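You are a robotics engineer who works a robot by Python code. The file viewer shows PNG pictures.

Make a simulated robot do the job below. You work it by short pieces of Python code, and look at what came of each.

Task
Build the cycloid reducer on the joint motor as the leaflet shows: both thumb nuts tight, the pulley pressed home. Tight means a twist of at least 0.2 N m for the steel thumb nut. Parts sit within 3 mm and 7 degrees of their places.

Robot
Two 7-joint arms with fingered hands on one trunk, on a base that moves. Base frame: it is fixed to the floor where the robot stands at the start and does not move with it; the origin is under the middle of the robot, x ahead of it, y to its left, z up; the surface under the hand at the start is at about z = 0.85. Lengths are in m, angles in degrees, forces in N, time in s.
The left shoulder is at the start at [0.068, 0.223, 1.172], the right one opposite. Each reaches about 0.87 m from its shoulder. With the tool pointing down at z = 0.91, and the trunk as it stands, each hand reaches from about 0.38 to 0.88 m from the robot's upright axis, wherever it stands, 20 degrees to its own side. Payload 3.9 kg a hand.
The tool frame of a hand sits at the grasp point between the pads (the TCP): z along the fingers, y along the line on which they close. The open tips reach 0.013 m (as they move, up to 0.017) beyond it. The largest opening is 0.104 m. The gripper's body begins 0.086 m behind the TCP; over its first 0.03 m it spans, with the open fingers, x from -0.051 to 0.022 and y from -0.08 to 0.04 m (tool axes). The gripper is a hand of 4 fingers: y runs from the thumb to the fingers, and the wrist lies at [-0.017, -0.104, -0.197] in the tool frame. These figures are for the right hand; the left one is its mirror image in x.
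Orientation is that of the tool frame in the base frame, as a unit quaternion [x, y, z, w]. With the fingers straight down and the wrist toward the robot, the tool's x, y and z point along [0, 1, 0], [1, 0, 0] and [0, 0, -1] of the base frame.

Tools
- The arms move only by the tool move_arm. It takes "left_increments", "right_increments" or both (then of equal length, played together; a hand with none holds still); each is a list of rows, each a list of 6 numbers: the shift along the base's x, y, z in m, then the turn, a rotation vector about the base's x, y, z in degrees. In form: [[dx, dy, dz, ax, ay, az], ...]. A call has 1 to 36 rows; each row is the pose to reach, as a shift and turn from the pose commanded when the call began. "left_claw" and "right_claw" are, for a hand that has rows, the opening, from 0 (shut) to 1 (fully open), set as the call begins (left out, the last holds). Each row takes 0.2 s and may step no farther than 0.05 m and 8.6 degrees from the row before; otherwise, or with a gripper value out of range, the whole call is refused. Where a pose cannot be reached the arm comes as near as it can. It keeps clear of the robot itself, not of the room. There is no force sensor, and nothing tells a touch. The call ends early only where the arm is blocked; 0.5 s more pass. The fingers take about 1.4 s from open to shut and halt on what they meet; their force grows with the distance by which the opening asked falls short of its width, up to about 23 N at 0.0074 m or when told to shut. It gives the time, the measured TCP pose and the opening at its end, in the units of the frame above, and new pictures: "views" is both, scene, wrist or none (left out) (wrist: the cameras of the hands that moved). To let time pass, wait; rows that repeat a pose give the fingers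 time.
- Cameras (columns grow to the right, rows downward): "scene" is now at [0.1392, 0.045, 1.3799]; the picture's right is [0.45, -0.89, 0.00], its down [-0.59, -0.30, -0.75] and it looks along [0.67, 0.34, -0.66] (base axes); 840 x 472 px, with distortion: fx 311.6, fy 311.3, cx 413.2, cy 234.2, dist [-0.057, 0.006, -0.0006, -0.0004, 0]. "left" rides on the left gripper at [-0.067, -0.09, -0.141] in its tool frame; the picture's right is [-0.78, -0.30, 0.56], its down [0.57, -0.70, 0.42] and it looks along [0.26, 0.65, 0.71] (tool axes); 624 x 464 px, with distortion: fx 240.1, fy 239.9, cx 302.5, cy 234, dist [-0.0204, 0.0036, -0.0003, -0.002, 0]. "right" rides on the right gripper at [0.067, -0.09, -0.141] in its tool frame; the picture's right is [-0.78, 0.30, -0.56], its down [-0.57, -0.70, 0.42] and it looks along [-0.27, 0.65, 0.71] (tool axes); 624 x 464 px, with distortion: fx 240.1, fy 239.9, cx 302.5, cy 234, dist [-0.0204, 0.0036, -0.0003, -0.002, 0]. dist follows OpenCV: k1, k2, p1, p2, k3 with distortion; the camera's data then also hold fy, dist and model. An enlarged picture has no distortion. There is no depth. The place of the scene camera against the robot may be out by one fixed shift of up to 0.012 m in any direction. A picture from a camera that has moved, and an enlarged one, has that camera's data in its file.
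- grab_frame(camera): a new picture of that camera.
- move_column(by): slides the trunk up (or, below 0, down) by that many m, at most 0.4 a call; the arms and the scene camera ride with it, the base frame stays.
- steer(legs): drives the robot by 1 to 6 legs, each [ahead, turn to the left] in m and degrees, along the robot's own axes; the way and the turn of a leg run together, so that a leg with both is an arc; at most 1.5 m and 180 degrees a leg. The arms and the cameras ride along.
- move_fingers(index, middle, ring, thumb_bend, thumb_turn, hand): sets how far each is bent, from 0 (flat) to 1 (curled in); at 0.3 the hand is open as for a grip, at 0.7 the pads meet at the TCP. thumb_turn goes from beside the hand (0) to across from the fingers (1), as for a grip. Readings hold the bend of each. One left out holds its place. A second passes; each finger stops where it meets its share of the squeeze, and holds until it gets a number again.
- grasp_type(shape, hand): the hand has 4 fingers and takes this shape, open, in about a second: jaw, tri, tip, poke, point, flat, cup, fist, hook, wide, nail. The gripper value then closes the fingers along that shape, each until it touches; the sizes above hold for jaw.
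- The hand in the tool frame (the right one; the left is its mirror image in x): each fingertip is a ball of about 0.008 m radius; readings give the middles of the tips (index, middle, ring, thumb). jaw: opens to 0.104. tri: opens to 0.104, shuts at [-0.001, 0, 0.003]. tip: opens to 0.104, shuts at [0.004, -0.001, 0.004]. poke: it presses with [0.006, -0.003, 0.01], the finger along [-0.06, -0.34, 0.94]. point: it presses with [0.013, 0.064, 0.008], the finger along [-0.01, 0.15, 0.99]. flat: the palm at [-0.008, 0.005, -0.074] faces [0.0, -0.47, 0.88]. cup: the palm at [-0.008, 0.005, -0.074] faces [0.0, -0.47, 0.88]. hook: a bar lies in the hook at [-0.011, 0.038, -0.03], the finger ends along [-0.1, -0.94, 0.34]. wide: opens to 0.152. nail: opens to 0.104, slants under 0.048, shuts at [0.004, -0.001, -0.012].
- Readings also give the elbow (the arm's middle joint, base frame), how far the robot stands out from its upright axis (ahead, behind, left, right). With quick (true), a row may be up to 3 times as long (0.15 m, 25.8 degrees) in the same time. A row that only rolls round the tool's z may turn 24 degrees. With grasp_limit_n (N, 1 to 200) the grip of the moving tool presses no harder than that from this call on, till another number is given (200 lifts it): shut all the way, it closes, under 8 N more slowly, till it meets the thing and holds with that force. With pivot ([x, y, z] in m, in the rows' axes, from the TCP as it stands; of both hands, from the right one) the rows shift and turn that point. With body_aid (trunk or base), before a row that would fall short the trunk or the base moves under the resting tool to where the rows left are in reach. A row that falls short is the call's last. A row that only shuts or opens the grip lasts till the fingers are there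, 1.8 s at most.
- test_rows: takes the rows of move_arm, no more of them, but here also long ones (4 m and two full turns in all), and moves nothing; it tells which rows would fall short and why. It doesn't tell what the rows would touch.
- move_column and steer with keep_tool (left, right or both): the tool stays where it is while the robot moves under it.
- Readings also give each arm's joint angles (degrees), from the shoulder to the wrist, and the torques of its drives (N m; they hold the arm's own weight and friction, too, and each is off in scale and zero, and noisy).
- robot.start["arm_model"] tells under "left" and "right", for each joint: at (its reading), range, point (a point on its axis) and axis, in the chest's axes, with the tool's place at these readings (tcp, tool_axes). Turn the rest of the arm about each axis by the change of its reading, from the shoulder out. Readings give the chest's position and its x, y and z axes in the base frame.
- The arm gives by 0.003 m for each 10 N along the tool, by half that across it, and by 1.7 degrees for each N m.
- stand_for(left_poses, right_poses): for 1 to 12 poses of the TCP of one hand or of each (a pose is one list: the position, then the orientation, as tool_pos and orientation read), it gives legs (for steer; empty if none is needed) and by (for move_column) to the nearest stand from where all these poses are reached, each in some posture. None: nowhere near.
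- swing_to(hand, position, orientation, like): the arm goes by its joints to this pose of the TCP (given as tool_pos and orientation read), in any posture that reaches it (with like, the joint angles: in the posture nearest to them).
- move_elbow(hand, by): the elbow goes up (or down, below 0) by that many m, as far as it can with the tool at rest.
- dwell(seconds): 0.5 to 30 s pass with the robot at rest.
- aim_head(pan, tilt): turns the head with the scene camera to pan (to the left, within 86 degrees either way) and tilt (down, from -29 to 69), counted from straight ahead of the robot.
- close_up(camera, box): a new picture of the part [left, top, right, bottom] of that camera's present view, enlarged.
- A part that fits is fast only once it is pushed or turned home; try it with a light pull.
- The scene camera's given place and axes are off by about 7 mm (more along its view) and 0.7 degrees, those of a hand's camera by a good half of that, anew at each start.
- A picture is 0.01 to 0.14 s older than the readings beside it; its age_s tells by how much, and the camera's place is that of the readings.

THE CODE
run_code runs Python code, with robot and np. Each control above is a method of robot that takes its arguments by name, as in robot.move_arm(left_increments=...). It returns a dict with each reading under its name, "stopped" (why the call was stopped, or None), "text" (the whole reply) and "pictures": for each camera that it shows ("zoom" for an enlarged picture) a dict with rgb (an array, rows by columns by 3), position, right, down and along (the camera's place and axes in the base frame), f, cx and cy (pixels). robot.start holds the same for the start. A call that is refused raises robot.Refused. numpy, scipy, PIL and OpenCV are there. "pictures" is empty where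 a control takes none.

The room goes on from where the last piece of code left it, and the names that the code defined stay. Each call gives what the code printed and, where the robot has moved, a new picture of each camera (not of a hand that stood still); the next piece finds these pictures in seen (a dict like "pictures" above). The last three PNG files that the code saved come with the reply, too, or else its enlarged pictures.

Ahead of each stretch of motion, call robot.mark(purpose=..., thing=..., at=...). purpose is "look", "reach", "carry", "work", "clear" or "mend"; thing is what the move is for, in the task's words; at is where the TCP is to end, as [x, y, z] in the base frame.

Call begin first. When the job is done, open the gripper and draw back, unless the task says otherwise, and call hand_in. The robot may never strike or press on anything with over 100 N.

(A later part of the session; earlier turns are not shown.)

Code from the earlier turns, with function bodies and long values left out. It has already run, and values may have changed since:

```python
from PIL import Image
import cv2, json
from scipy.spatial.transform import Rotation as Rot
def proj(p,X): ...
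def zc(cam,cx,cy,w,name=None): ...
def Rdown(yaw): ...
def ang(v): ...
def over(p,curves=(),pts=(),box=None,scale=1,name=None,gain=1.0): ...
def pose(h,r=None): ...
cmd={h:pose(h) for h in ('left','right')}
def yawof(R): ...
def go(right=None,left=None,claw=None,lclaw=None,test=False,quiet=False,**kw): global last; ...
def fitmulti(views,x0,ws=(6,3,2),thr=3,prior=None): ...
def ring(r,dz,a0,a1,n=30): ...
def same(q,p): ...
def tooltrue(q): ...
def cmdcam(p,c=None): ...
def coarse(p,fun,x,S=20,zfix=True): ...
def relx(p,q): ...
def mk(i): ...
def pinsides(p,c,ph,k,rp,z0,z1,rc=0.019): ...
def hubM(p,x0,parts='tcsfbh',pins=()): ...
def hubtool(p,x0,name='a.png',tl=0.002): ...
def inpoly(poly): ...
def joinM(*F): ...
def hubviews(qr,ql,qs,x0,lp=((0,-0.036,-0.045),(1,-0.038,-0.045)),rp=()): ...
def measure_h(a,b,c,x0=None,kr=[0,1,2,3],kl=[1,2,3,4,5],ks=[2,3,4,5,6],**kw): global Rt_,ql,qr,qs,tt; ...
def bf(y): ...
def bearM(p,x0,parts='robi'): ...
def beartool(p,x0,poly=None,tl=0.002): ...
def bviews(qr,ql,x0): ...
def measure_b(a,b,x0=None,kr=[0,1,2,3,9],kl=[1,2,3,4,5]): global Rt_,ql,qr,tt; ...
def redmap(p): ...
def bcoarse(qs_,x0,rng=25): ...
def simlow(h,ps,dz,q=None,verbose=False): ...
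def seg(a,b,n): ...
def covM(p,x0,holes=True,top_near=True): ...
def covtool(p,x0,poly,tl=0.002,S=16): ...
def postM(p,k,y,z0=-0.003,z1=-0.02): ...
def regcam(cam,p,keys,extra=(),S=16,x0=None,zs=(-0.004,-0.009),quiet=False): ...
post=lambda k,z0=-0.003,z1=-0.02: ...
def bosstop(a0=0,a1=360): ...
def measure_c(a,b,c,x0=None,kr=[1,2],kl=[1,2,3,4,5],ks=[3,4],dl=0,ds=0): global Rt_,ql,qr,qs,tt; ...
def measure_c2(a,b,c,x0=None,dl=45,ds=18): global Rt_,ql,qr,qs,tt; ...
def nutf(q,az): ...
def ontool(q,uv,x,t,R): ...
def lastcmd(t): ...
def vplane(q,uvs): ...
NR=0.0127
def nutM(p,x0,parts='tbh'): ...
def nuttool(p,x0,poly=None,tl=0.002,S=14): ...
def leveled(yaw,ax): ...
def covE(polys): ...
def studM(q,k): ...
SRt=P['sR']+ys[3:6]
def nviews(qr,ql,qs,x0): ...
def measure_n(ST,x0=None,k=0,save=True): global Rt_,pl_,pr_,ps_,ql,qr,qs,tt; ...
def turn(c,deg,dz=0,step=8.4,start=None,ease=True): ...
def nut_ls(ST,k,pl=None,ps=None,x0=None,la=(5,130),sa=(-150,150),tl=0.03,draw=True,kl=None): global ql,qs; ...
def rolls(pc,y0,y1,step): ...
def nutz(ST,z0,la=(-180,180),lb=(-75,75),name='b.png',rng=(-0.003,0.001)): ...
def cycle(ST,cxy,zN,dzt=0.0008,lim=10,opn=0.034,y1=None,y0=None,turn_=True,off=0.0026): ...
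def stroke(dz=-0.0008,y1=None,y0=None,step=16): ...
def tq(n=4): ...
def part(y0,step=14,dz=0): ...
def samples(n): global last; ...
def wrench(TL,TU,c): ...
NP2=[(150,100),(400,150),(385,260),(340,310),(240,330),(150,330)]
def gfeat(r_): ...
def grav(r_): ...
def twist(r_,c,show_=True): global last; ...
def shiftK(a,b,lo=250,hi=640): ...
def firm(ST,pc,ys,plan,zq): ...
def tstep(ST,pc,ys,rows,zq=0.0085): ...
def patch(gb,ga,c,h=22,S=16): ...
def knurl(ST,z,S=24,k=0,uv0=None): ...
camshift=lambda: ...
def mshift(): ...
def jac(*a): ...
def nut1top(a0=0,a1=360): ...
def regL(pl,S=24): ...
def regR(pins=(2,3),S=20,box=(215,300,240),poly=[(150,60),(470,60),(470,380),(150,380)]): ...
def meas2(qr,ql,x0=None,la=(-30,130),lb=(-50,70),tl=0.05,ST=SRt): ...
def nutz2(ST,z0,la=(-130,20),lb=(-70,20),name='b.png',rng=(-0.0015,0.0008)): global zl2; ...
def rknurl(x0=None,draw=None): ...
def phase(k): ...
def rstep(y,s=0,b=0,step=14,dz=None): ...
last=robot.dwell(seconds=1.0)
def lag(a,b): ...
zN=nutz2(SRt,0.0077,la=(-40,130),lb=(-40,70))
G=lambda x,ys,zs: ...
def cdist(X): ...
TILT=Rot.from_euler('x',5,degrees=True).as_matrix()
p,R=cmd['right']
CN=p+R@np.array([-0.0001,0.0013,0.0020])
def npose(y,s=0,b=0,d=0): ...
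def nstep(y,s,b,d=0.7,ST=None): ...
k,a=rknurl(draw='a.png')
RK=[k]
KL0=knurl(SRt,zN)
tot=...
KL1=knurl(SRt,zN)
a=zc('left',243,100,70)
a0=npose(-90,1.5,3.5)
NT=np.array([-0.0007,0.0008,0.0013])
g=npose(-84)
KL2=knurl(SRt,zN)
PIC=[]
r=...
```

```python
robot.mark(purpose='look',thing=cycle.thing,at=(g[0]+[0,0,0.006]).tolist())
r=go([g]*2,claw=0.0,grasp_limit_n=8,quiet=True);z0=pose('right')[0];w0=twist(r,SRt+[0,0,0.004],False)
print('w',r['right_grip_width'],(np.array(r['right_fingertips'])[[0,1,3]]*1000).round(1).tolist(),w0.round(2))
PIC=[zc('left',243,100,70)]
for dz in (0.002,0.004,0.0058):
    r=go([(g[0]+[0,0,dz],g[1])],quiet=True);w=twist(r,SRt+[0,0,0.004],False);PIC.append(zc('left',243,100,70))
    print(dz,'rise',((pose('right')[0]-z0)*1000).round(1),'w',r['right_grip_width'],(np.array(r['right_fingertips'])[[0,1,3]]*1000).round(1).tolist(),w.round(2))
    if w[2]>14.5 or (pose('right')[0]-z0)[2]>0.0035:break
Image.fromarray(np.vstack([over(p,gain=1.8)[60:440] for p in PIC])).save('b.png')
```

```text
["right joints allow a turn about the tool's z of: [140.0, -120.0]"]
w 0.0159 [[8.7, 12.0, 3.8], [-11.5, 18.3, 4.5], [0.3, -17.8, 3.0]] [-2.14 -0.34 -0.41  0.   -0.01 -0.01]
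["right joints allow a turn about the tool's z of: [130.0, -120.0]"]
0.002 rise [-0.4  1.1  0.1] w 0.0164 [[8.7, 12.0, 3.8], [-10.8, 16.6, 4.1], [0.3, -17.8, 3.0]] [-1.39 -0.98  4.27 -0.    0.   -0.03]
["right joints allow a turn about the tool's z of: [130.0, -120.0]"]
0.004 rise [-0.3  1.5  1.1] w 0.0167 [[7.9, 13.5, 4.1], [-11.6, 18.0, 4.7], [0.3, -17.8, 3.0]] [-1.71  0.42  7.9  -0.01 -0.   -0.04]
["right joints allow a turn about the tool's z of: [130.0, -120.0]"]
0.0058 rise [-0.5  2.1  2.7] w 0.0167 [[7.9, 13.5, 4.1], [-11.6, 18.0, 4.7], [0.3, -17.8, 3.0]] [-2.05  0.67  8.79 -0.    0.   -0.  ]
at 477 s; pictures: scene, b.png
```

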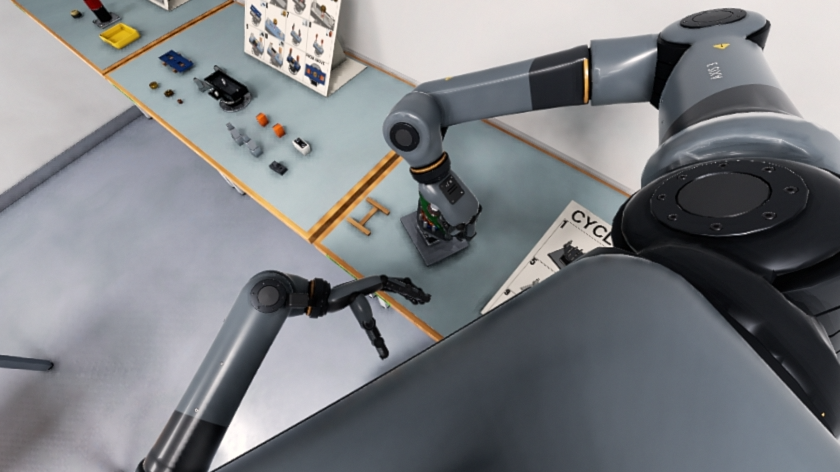

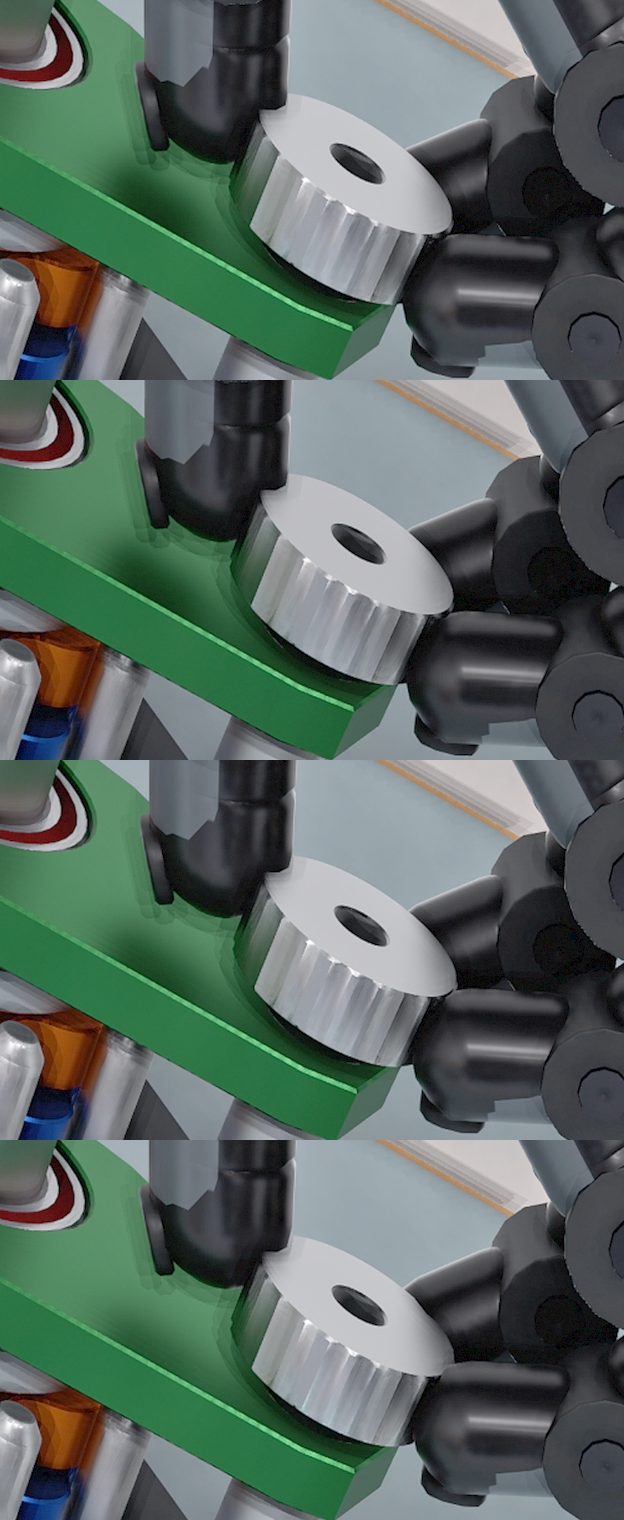

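```python
CN=g[0]+g[1]@np.array([-0.0055,0.0005,0.0018]);NT=np.array([-0.0007,0.0008,0.0013])
p,R=cmd['right'];g=npose(-96)
robot.mark(purpose='work',thing=cycle.thing,at=g[0].tolist())
r=go([(p-[0,0,0.002],R),(p-[0,0,0.003],R),((p-[0,0,0.003]+g[0])/2,npose(-90)[1]),g],claw=0.034/0.104);cycle.y=-96;nstep.st=(-96,0,0,0)
xn=nuttool(zc('right',300,280,170),np.r_[g[0]+g[1]@NT,0,0,0],NP2)
pl_=zc('left',200,72,160);ql=regL(pl_,S=45);over(ql,[(ql['regX'],2)],name='b.png',gain=1.4,scale=1.5)
p_=zc('right',250,360,270);q=regcam('right',p_,[],[bosstop(),nut1top(),covE([[(0,0),(330,0),(330,250),(400,250),(400,460),(0,460)]])],S=45)
q=regcam('right',p_,[],[bosstop(),nut1top(),covE([[(0,0),(330,0),(330,250),(400,250),(400,460),(0,460)]])],S=6,x0=relx(p_,q));over(q,[(q['regX'],2),ring(NR,0,0,360,30)(np.r_[SRt+[0,-0.0003,zN],0,0,0])[0]],name='c.png',gain=1.5,scale=1.5)
tt,Rt_=tooltrue(q);print('tool true - cmd',((tt-cmd['right'][0])*1000).round(1),'yaw',yawof(Rt_),'nut top in tool',(Rt_.T@(SRt+[0,-0.0003,zN]-tt)*1000).round(1))
```

```text
["right joints allow a turn about the tool's z of: [130.0, -140.0]"]
right t=478.7 [0.4225 0.4514 0.976 ] yaw -95.7 err mm [-3.   2.4 -2. ] deg [-0.1 -0.1  0.3] w 0.0337 elbow [0.6137, 0.2889, 1.3059] H 1.3488
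  q [48.2, 73.1, -73.4, 106.0, -85.3, 91.4, 35.4] tq [10.54, 7.81, 7.12, 0.9, 1.03, 0.7, 0.05]
  tips [[0.0086, 0.0251, 0.0034], [-0.0114, 0.0248, 0.0035], [-0.03, -0.0071, -0.0541], [-0.0006, -0.0259, 0.0035]] [0.57, 0.57, 0.95, 0.58, 1.0]
fit [(92, 0.34)] sd [0.23 0.23 0.52 2.83 9.86 1.43]
in tool [0.46 0.6  1.1 ] tilt [ 0.01 -0.91]
left shift [0. 0.] dx [  6.1  -0.3   7.   11.2 -17.8 -18.4] n 206 med 0.25
right shift [5. 2.] dx [  0.7   0.4   1.4   1.6 -17.6  -0.1] n 158 med 0.71
right shift [ 0. -1.] dx [  2.1   1.2   2.9   1.3 -32.1  -0.7] n 160 med 0.74
tool true - cmd [-1.9  1.7 -6.5] yaw -94.94661769823234 nut top in tool [ 4.5 -0.1 -4. ]
at 479 s; pictures: scene, right, a.png, b.png, c.png
```

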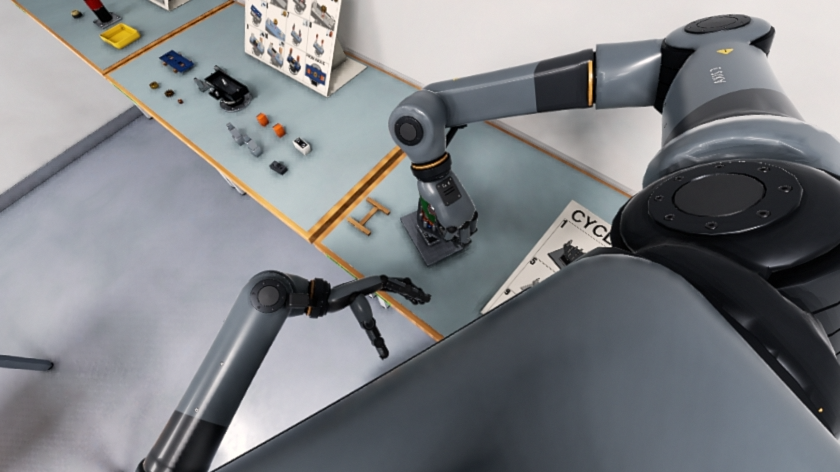

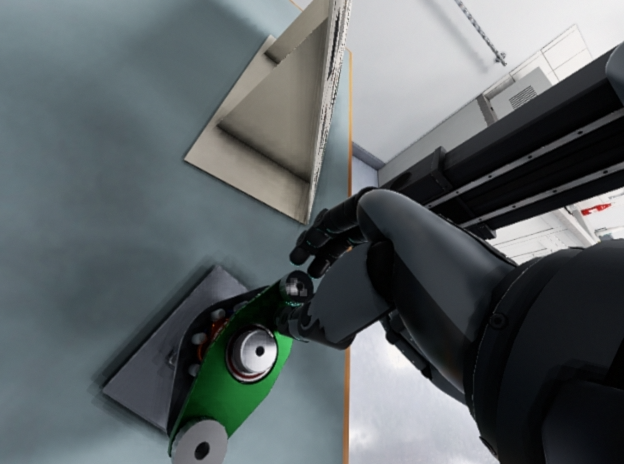

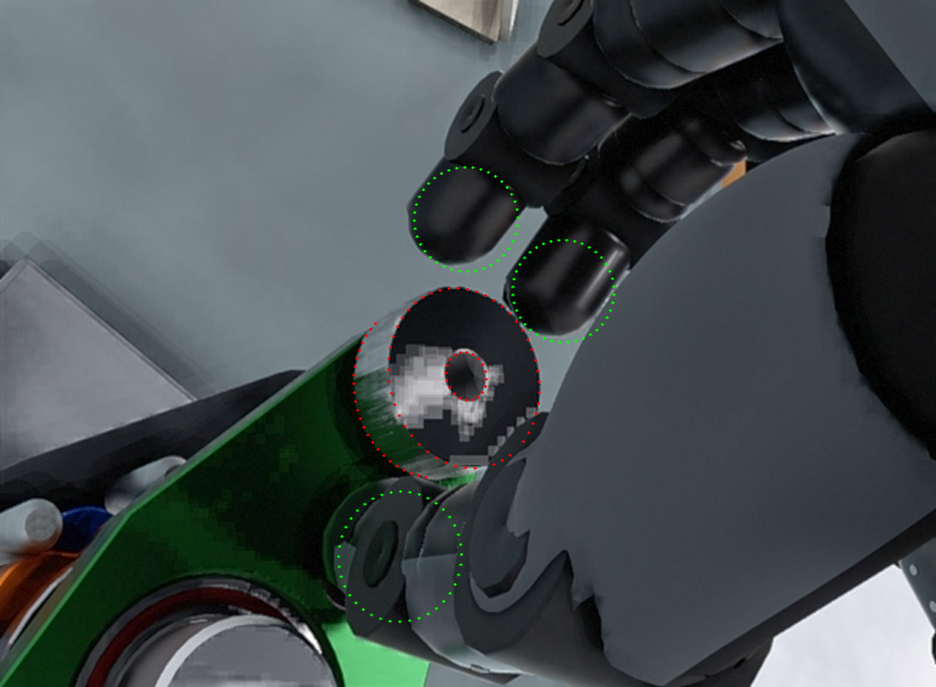

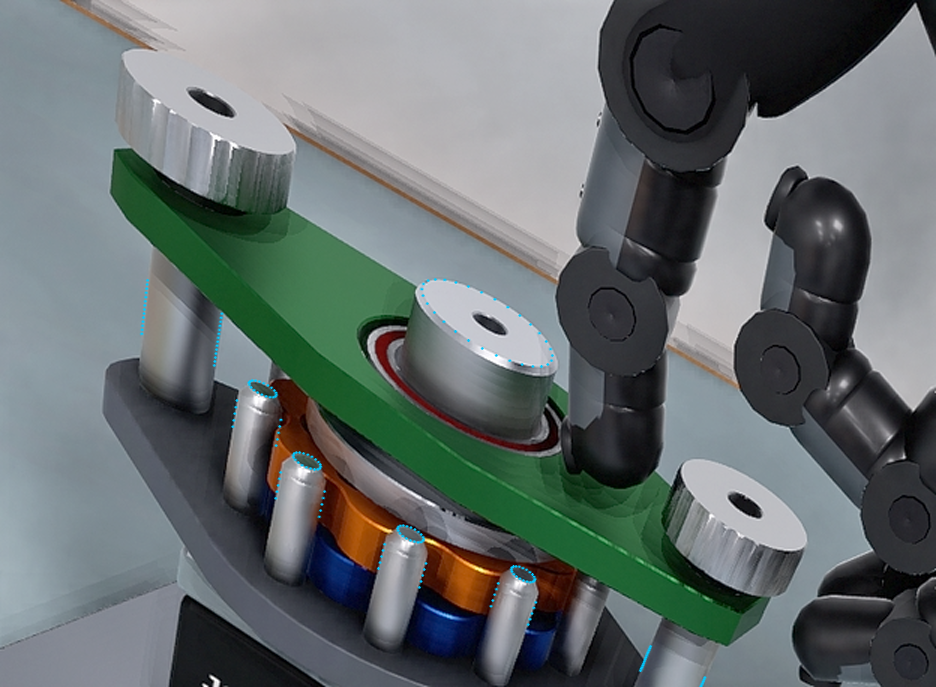

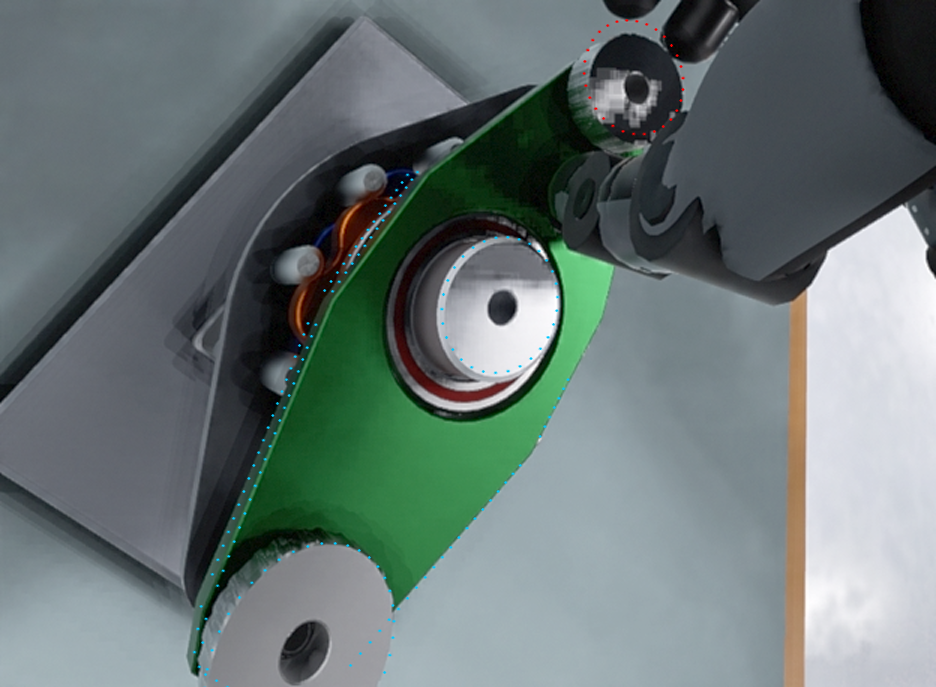

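```python
CN=g[0]+g[1]@np.array([0.0004,0.0007,0.0012]);g=npose(-96)
robot.mark(purpose='work',thing=cycle.thing,at=g[0].tolist())
def rep(tag,r):
    w=twist(r,CN-[0,0,0.004]+np.array([-0.002,0.0022,-0.0023]),False);R=Rdown(cycle.y)
    print(tag,'t',r['time'],'w',r['right_grip_width'],(np.array(r['right_fingertips'])[[0,1,3],:2]*1000).round(1).tolist(),'hand',(R.T@(pose('right')[0]-rep.p0)*1000).round(1),'Ft',(R.T@w[:3]).round(1),'Mz %.2f'%w[5]);return R.T@w[:3]
rep.p0=pose('right')[0]+g[0]-cmd['right'][0]
r=go([g]*9,claw=0.0,grasp_limit_n=200,quiet=True);rep('shut',r);PIC=[zc('left',243,100,70)]
if r['right_grip_width']>0.0166:
    r=go([g]*4,claw=0.0,grasp_limit_n=200,quiet=True);rep('again',r);PIC.append(zc('left',243,100,70))
r=go([npose(-96,-0.18*b,b) for b in (3,6,8)],quiet=True);F=rep('push 8',r);PIC.append(zc('left',243,100,70))
b2=min(12,8*16/max(1,-F[1]))
if b2>9:
    r=go([npose(-96,-0.18*b2,b2)]*3,quiet=True);F=rep('push %.1f'%b2,r);PIC.append(zc('left',243,100,70))
r=go([npose(-96,-0.18*b,b) for b in (7,3,1)],quiet=True);F=rep('eased',r);PIC.append(zc('left',243,100,70));nstep.st=(-96,-0.18,1,0)
Image.fromarray(np.vstack([over(p,gain=1.8)[60:440] for p in PIC])).save('b.png')
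```

```text
["right joints allow a turn about the tool's z of: [130.0, -140.0]"]
shut t 480.8 w 0.016 [[7.9, 15.7], [-11.8, 15.2], [-1.5, -17.6]] hand [ 1.3 -0.3  1.2] Ft [-0.3  1.5 -0.5] Mz -0.04
["right joints allow a turn about the tool's z of: [130.0, -140.0]"]
push 8 t 481.6 w 0.016 [[7.9, 16.8], [-11.1, 17.0], [-0.6, -16.2]] hand [ 0.3 -1.3 -0.3] Ft [ 3.1 -8.2 -0.7] Mz 0.05
["right joints allow a turn about the tool's z of: [260.0, -150.0]"]
push 12.0 t 482.3 w 0.016 [[8.0, 18.2], [-10.2, 18.4], [-0.9, -15.0]] hand [ 0.4 -2.9  0.6] Ft [  4.4 -14.   -1.3] Mz -0.03
["right joints allow a turn about the tool's z of: [130.0, -140.0]"]
eased t 483.3 w 0.016 [[8.4, 16.9], [-10.4, 15.7], [0.0, -16.5]] hand [ 1.5 -0.1  0.5] Ft [ 0.5 -0.6  0.3] Mz 0.04
at 483 s; pictures: scene, right, b.png
```

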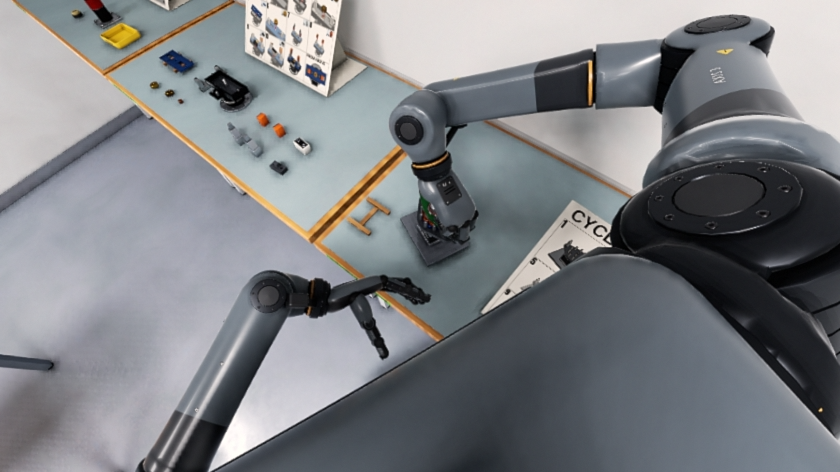

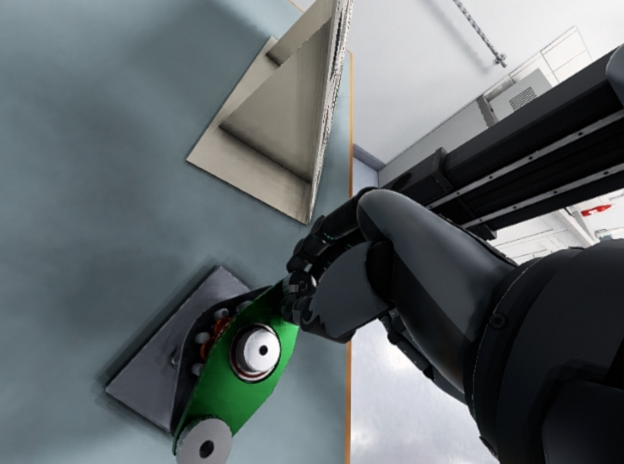

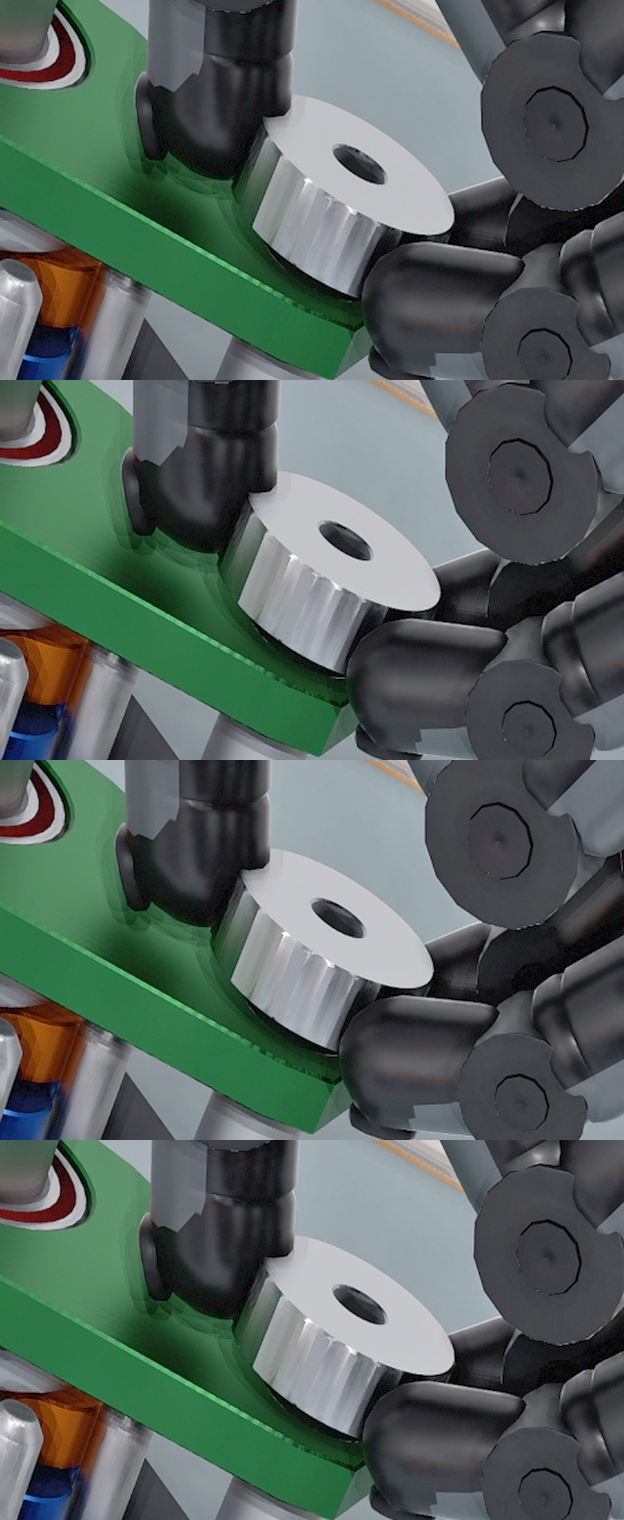

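```python
robot.mark(purpose='work',thing=cycle.thing,at=g[0].tolist())
r=go([npose(-96,-0.18*b,b) for b in (4,8,11,13)],quiet=True);F=rep('push 13',r);PIC=[zc('left',243,100,70)]
last=r=robot.move_fingers(thumb_bend=0.85,hand='right');print(r['stopped'],r['right_bend'],r['right_shape']);F=rep('thumb',r);PIC.append(zc('left',243,100,70))
Image.fromarray(np.vstack([over(p,gain=1.8)[60:440] for p in PIC])).save('b.png')
```

```text
["right joints allow a turn about the tool's z of: [260.0, -150.0]"]
push 13 t 484.4 w 0.0168 [[7.7, 18.2], [-10.8, 17.3], [-0.1, -13.8]] hand [ 1.1 -2.7  1. ] Ft [  5.  -15.5   0.4] Mz 0.02
None [0.62, 0.62, 1.0, 0.69, 1.0] fingers
thumb t 485.4 w 0.0185 [[7.7, 18.2], [-10.8, 17.3], [0.4, -13.8]] hand [ 1.1 -3.5 -1. ] Ft [  4.3 -16.5   3.3] Mz 0.03
at 485 s; pictures: scene, right, b.png
```

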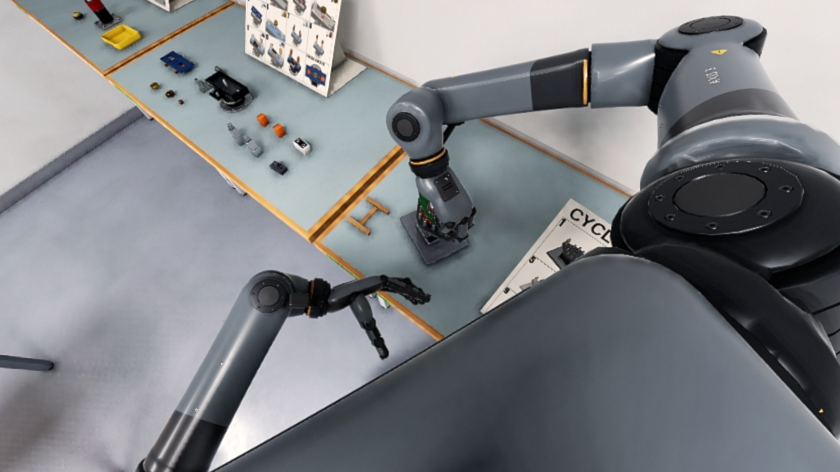

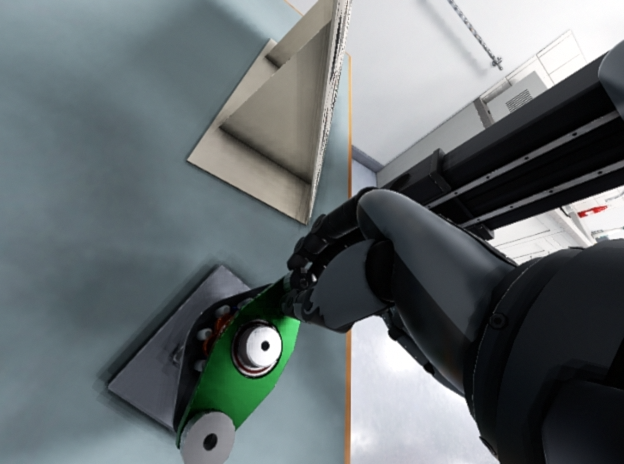

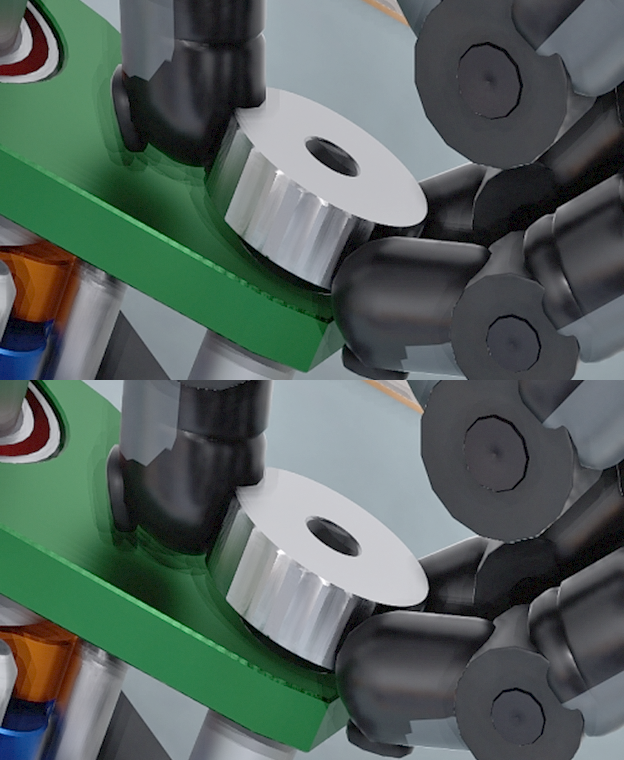

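```python
r=go([npose(-96,-0.18*b,b) for b in (10,6,3)],quiet=True);F=rep('eased',r);print(r['right_bend'],(np.array(r['right_fingertips'])*1000).round(1).tolist());nstep.st=(-96,-0.54,3,0)
PIC.append(zc('left',243,100,70));Image.fromarray(np.vstack([over(p,gain=1.8)[60:440] for p in PIC])).save('b.png')
rknurl.nt=NT.copy();k,a=rknurl(draw='a.png');RK=[k];print(rknurl.nt*1000)
```

```text
["right joints allow a turn about the tool's z of: [130.0, -140.0]"]
eased t 486.2 w 0.0186 [[8.1, 16.0], [-11.1, 15.2], [-0.1, -17.0]] hand [ 1.3 -0.9 -0.6] Ft [-0.1 -6.   4.3] Mz -0.01
[0.64, 0.64, 1.0, 0.69, 1.0] [[8.1, 16.0, 3.9], [-11.1, 15.2, 3.6], [-29.5, -3.9, -63.7], [-0.1, -17.0, 4.8]]
fit [(56, 0.41)] sd [0.29 0.32 0.65 2.81 2.99 1.43]
[-0.6089  0.4806 -0.565 ]
at 486 s; pictures: scene, right, b.png, a.png
```

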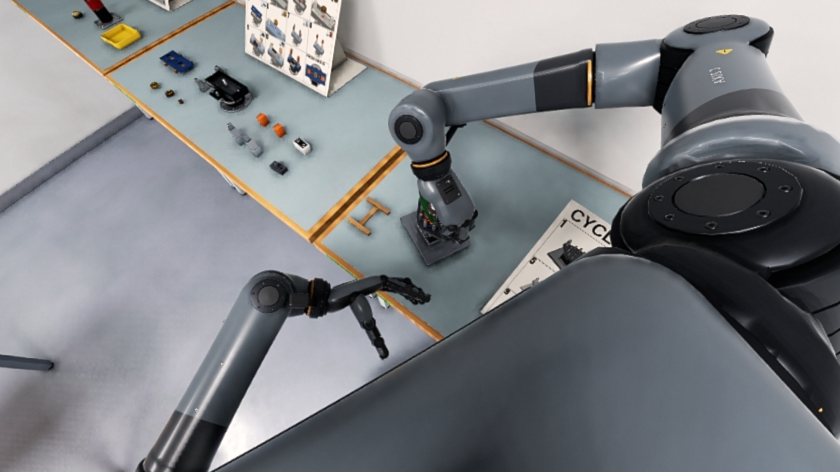

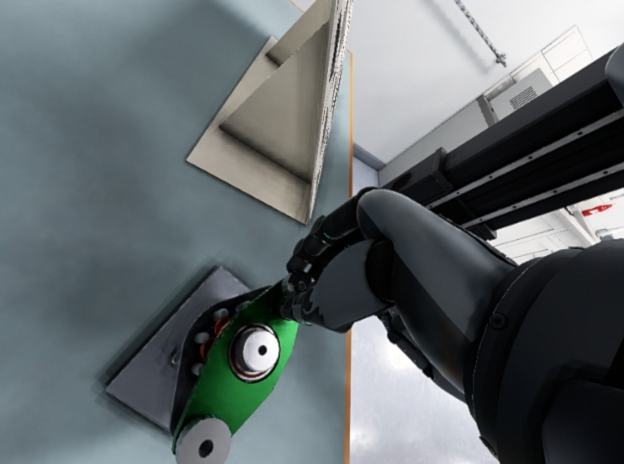

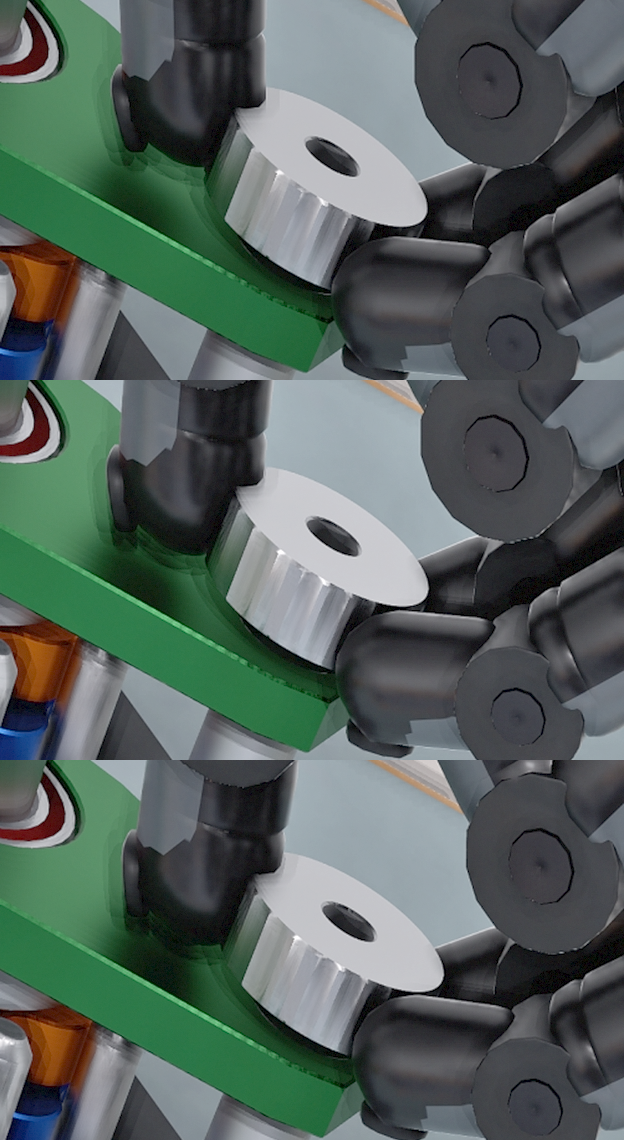

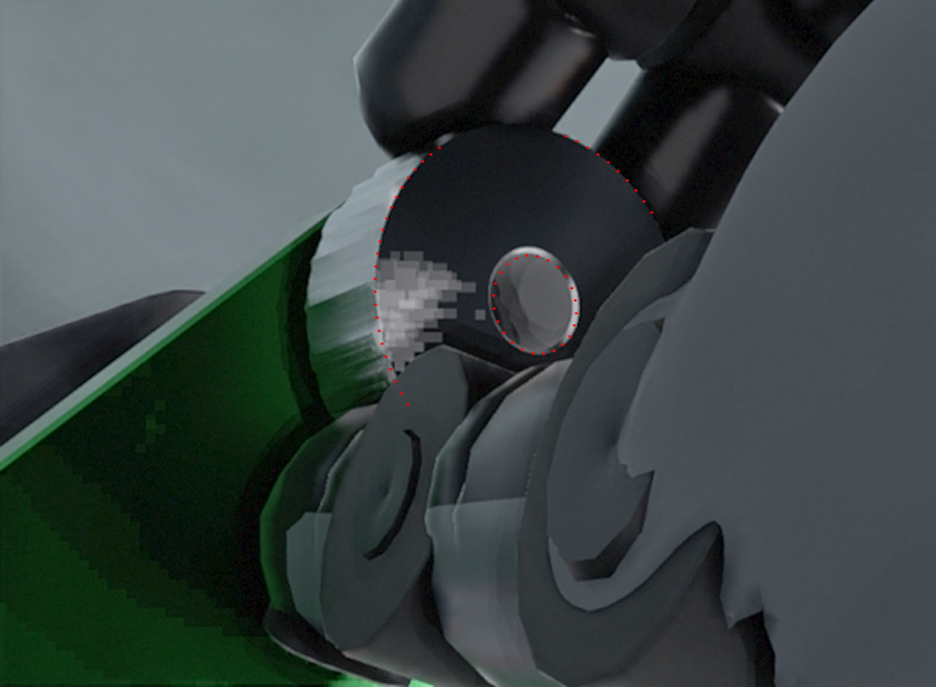

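```python
NT=np.array([-0.0002,0.0008,0.0017])
g=npose(-116)
robot.mark(purpose='work',thing=cycle.thing,at=g[0].tolist())
r=go([npose(-96,0,0.5),npose(-96),npose(-100),npose(-108),g],claw=0.034/0.104);cycle.y=-116;nstep.st=(-116,0,0,0);print(r['right_shape'])
xn=nuttool(zc('right',300,280,170),np.r_[g[0]+g[1]@NT,0,0,0],NP2)
a=zc('left',243,100,70);over(a,name='b.png',gain=1.8,scale=1.5);
```

```text
["right joints allow a turn about the tool's z of: [270.0, -160.0]"]
right t=487.6 [0.4246 0.4514 0.9758] yaw -116.1 err mm [-1.7  2.6 -2.7] deg [ 0.1  0.2 -0. ] w 0.0345 elbow [0.6206, 0.2701, 1.3139] H 1.3477
  q [43.9, 76.5, -70.4, 104.8, -78.1, 84.7, 46.9] tq [9.41, 8.6, 6.99, 1.23, 1.18, 0.49, 0.0]
  tips [[0.0083, 0.0252, 0.0041], [-0.0121, 0.0248, 0.0033], [-0.0302, -0.0072, -0.0552], [-0.0006, -0.0276, 0.0032]] [0.56, 0.56, 0.96, 0.57, 1.0]
tri
fit [(93, 0.35)] sd [0.29 0.14 0.51 2.8  9.08 1.43]
in tool [-0.59  0.87 -0.09] tilt [ 0.01 -1.06]
at 488 s; pictures: scene, right, a.png, b.png
```

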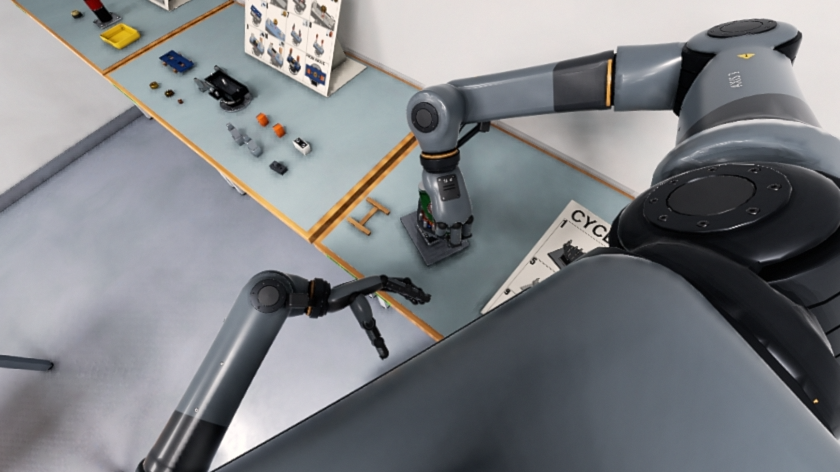

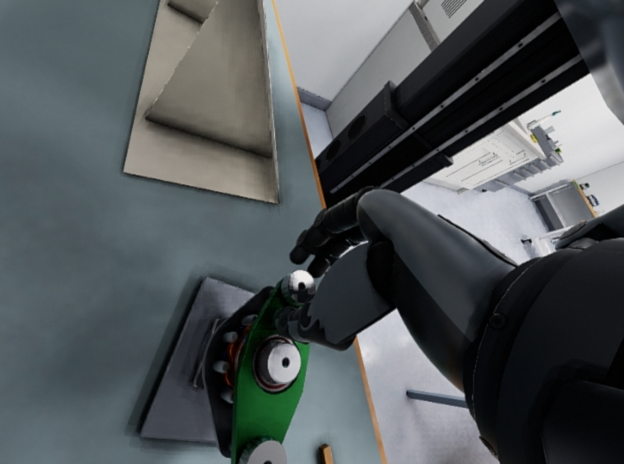

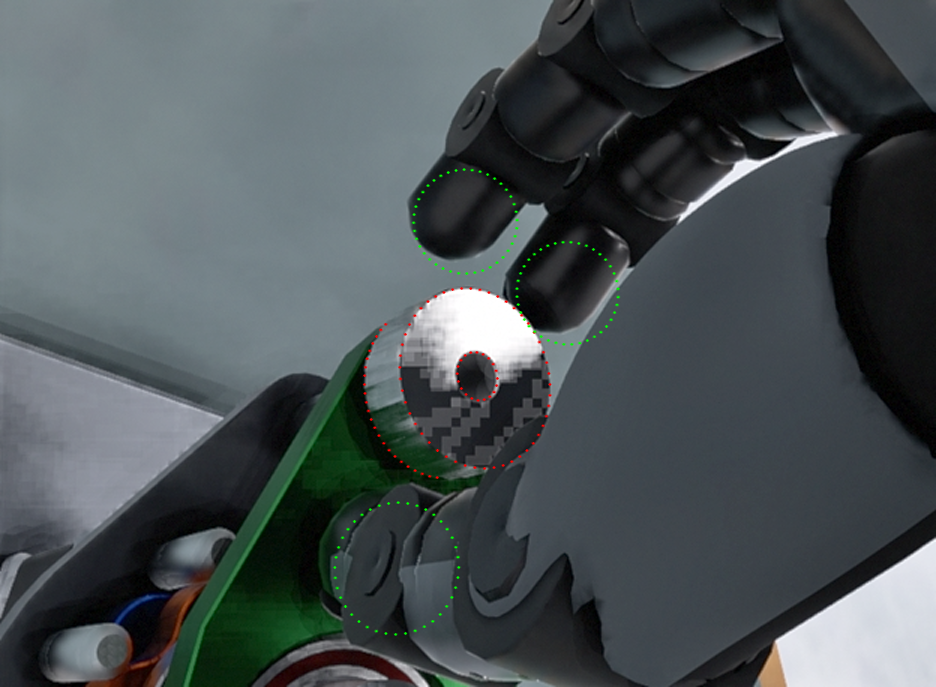

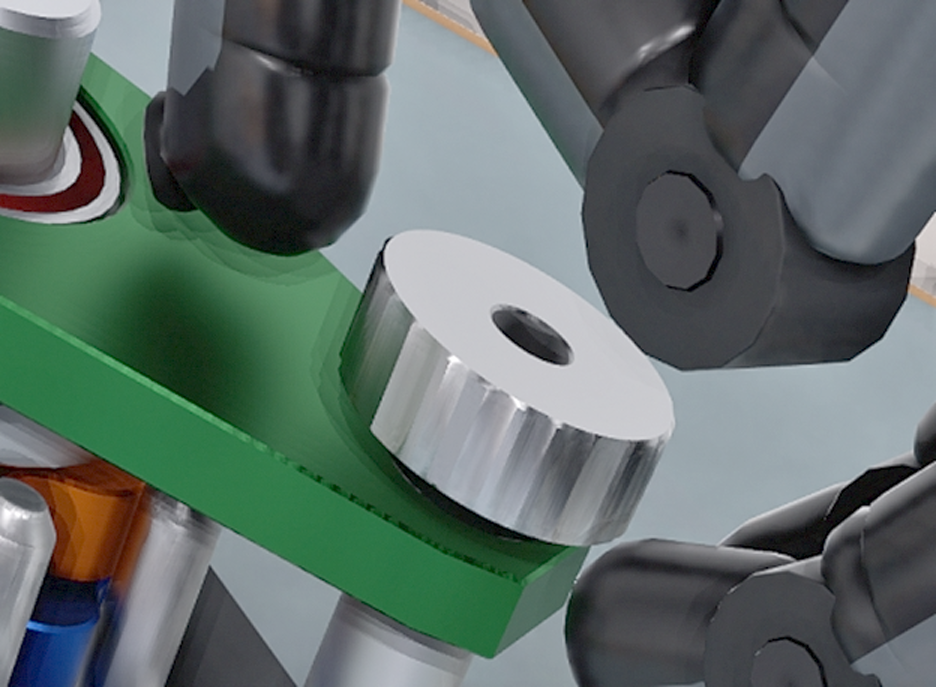

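```python
def rknurl(draw=None):
    t,R=cmd['right'];p=zc('right',296,290,84);q=cmdcam(p);y=yawof(R)
    x0=np.r_[t+R@np.r_[rknurl.nt[:2],rknurl.z],0,0,0];ar=ang(q['position']-x0[:3])
    M=joinM(ring(NR,0,ar-75,ar+5,24),ring(0.0034,0,0,360,24),ring(NR,0,ar-165,ar-125,10))
    x=coarse(q,M,x0,S=50)
    import io,contextlib
    with contextlib.redirect_stdout(io.StringIO()):x=fitmulti([(q,M)],x,ws=(5,3,2),thr=2,prior=np.array([1,1,0.00002,0.001,0.001,0.001]))
    rknurl.nt=R.T@(x[:3]-t)
    A=np.radians(y+143+np.arange(-75,25,0.125));Z=np.linspace(0.001,-0.011,72);rr=np.r_[np.linspace(0.0115,0.0128,6),np.full(66,0.0128)];Z[:6]=0
    X=np.stack([np.cos(A)[None,:]*rr[:,None]+x[0],np.sin(A)[None,:]*rr[:,None]+x[1],x[2]+Z[:,None]+0*A[None,:]],-1)
    uv=proj(q,X.reshape(-1,3)).reshape(X.shape[0],X.shape[1],2).astype(np.float32)
    if draw:over(q,[M(x)[0]],name=draw,gain=1.6,scale=1.5)
    return (255*(cv2.remap(q['rgb'],uv[...,0],uv[...,1],cv2.INTER_CUBIC)/255.)**0.65).astype(np.uint8),(ar-y)%360
def lknurl(ST,z,ref):
    pl=zc('left',200,72,160);q=regcam('left',pl,[1,2,3,4],[post(0,-0.012,-0.022)],S=28,x0=relx(pl,ref),quiet=True)
    q=regcam('left',pl,[1,2,3,4],[post(0,-0.012,-0.022)],S=2,x0=relx(pl,q),quiet=True)
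    u=proj(dict(q,f=240.1,cx=302.5,cy=234),ST+[0,0,0.003]);zl=same(q,zc('left',u[0]+2,u[1],62));al=ang(q['position']-ST)
    A=np.radians(al+np.arange(-60,60,0.125));Z=z+np.linspace(0.001,-0.011,90)
    X=np.stack([np.cos(A)[None,:]*0.0128+ST[0]+0*Z[:,None],np.sin(A)[None,:]*0.0128+ST[1]+0*Z[:,None],ST[2]+Z[:,None]+0*A[None,:]],-1)
    uv=proj(zl,X.reshape(-1,3)).reshape(X.shape[0],X.shape[1],2).astype(np.float32)
    return cv2.remap(zl['rgb'],uv[...,0],uv[...,1],cv2.INTER_CUBIC)
KL3=lknurl(SRt,zN,ql)
robot.mark(purpose='work',thing=cycle.thing,at=g[0].tolist())
NT=np.array([-0.0002,0.0008,0.0021]);g=npose(-116)
r=go([g]*9,claw=0.0,grasp_limit_n=200,quiet=True);print('w',r['right_grip_width'])
if r['right_grip_width']>0.0166:r=go([g]*4,claw=0.0,grasp_limit_n=199,quiet=True);print('w',r['right_grip_width'])
rknurl.nt=np.array([-0.0006,0.001,0.0004]);rknurl.z=0.0004;k,a=rknurl(draw='a.png');RK=[k];print(rknurl.nt*1000)
STc=CN+np.array([-0.002,0.0022,-0.0023-0.008]);tot=0
for y,s,b in [(-122,1.5,11),(-130,3.2,11),(-138,4.5,11)]:
    y0=cycle.y;l,F,Mz=nstep(y,s,b,0.0,ST=STc);tot+=y0-y-l
    if abs(rknurl.nt[0]+0.001)>0.003 or last['right_grip_width']<0.0135 or np.hypot(*F[:2])>17.5:break
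print('total',tot)
```

```text
["right joints allow a turn about the tool's z of: [160.0, -160.0]"]
w 0.0159
[-1.0335  1.1551  0.388 ]
["right joints allow a turn about the tool's z of: [160.0, -180.0]"]
y -122 (1.5, 11) lag 0.97 5.9 nut turned 0.1 in tool [-1.3  3.6  0.2] tips [  7.9  18.7  -9.7  17.5  -1.5 -14.8] w 0.0161 Ft [ -2.9 -13.   -2.6] Mz -0.00
["right joints allow a turn about the tool's z of: [100.0, -180.0]"]
y -130 (3.2, 11) lag 0.93 7.4 nut turned 0.6 in tool [-1.5  4.1  0.4] tips [  7.9  18.7 -10.9  19.   -2.9 -15.1] w 0.0162 Ft [ -6.2 -13.3  -0.7] Mz -0.09
["right joints allow a turn about the tool's z of: [90.0, -190.0]"]
y -138 (4.5, 11) lag 0.91 7.6 nut turned 0.4 in tool [-0.1  5.1  0.3] tips [  8.   16.  -10.8  16.6  -2.6 -10.7] w 0.0148 Ft [-6.  -9.9  0.2] Mz -0.03
total 1.125
at 493 s; pictures: scene, right, a.png, c.png
```

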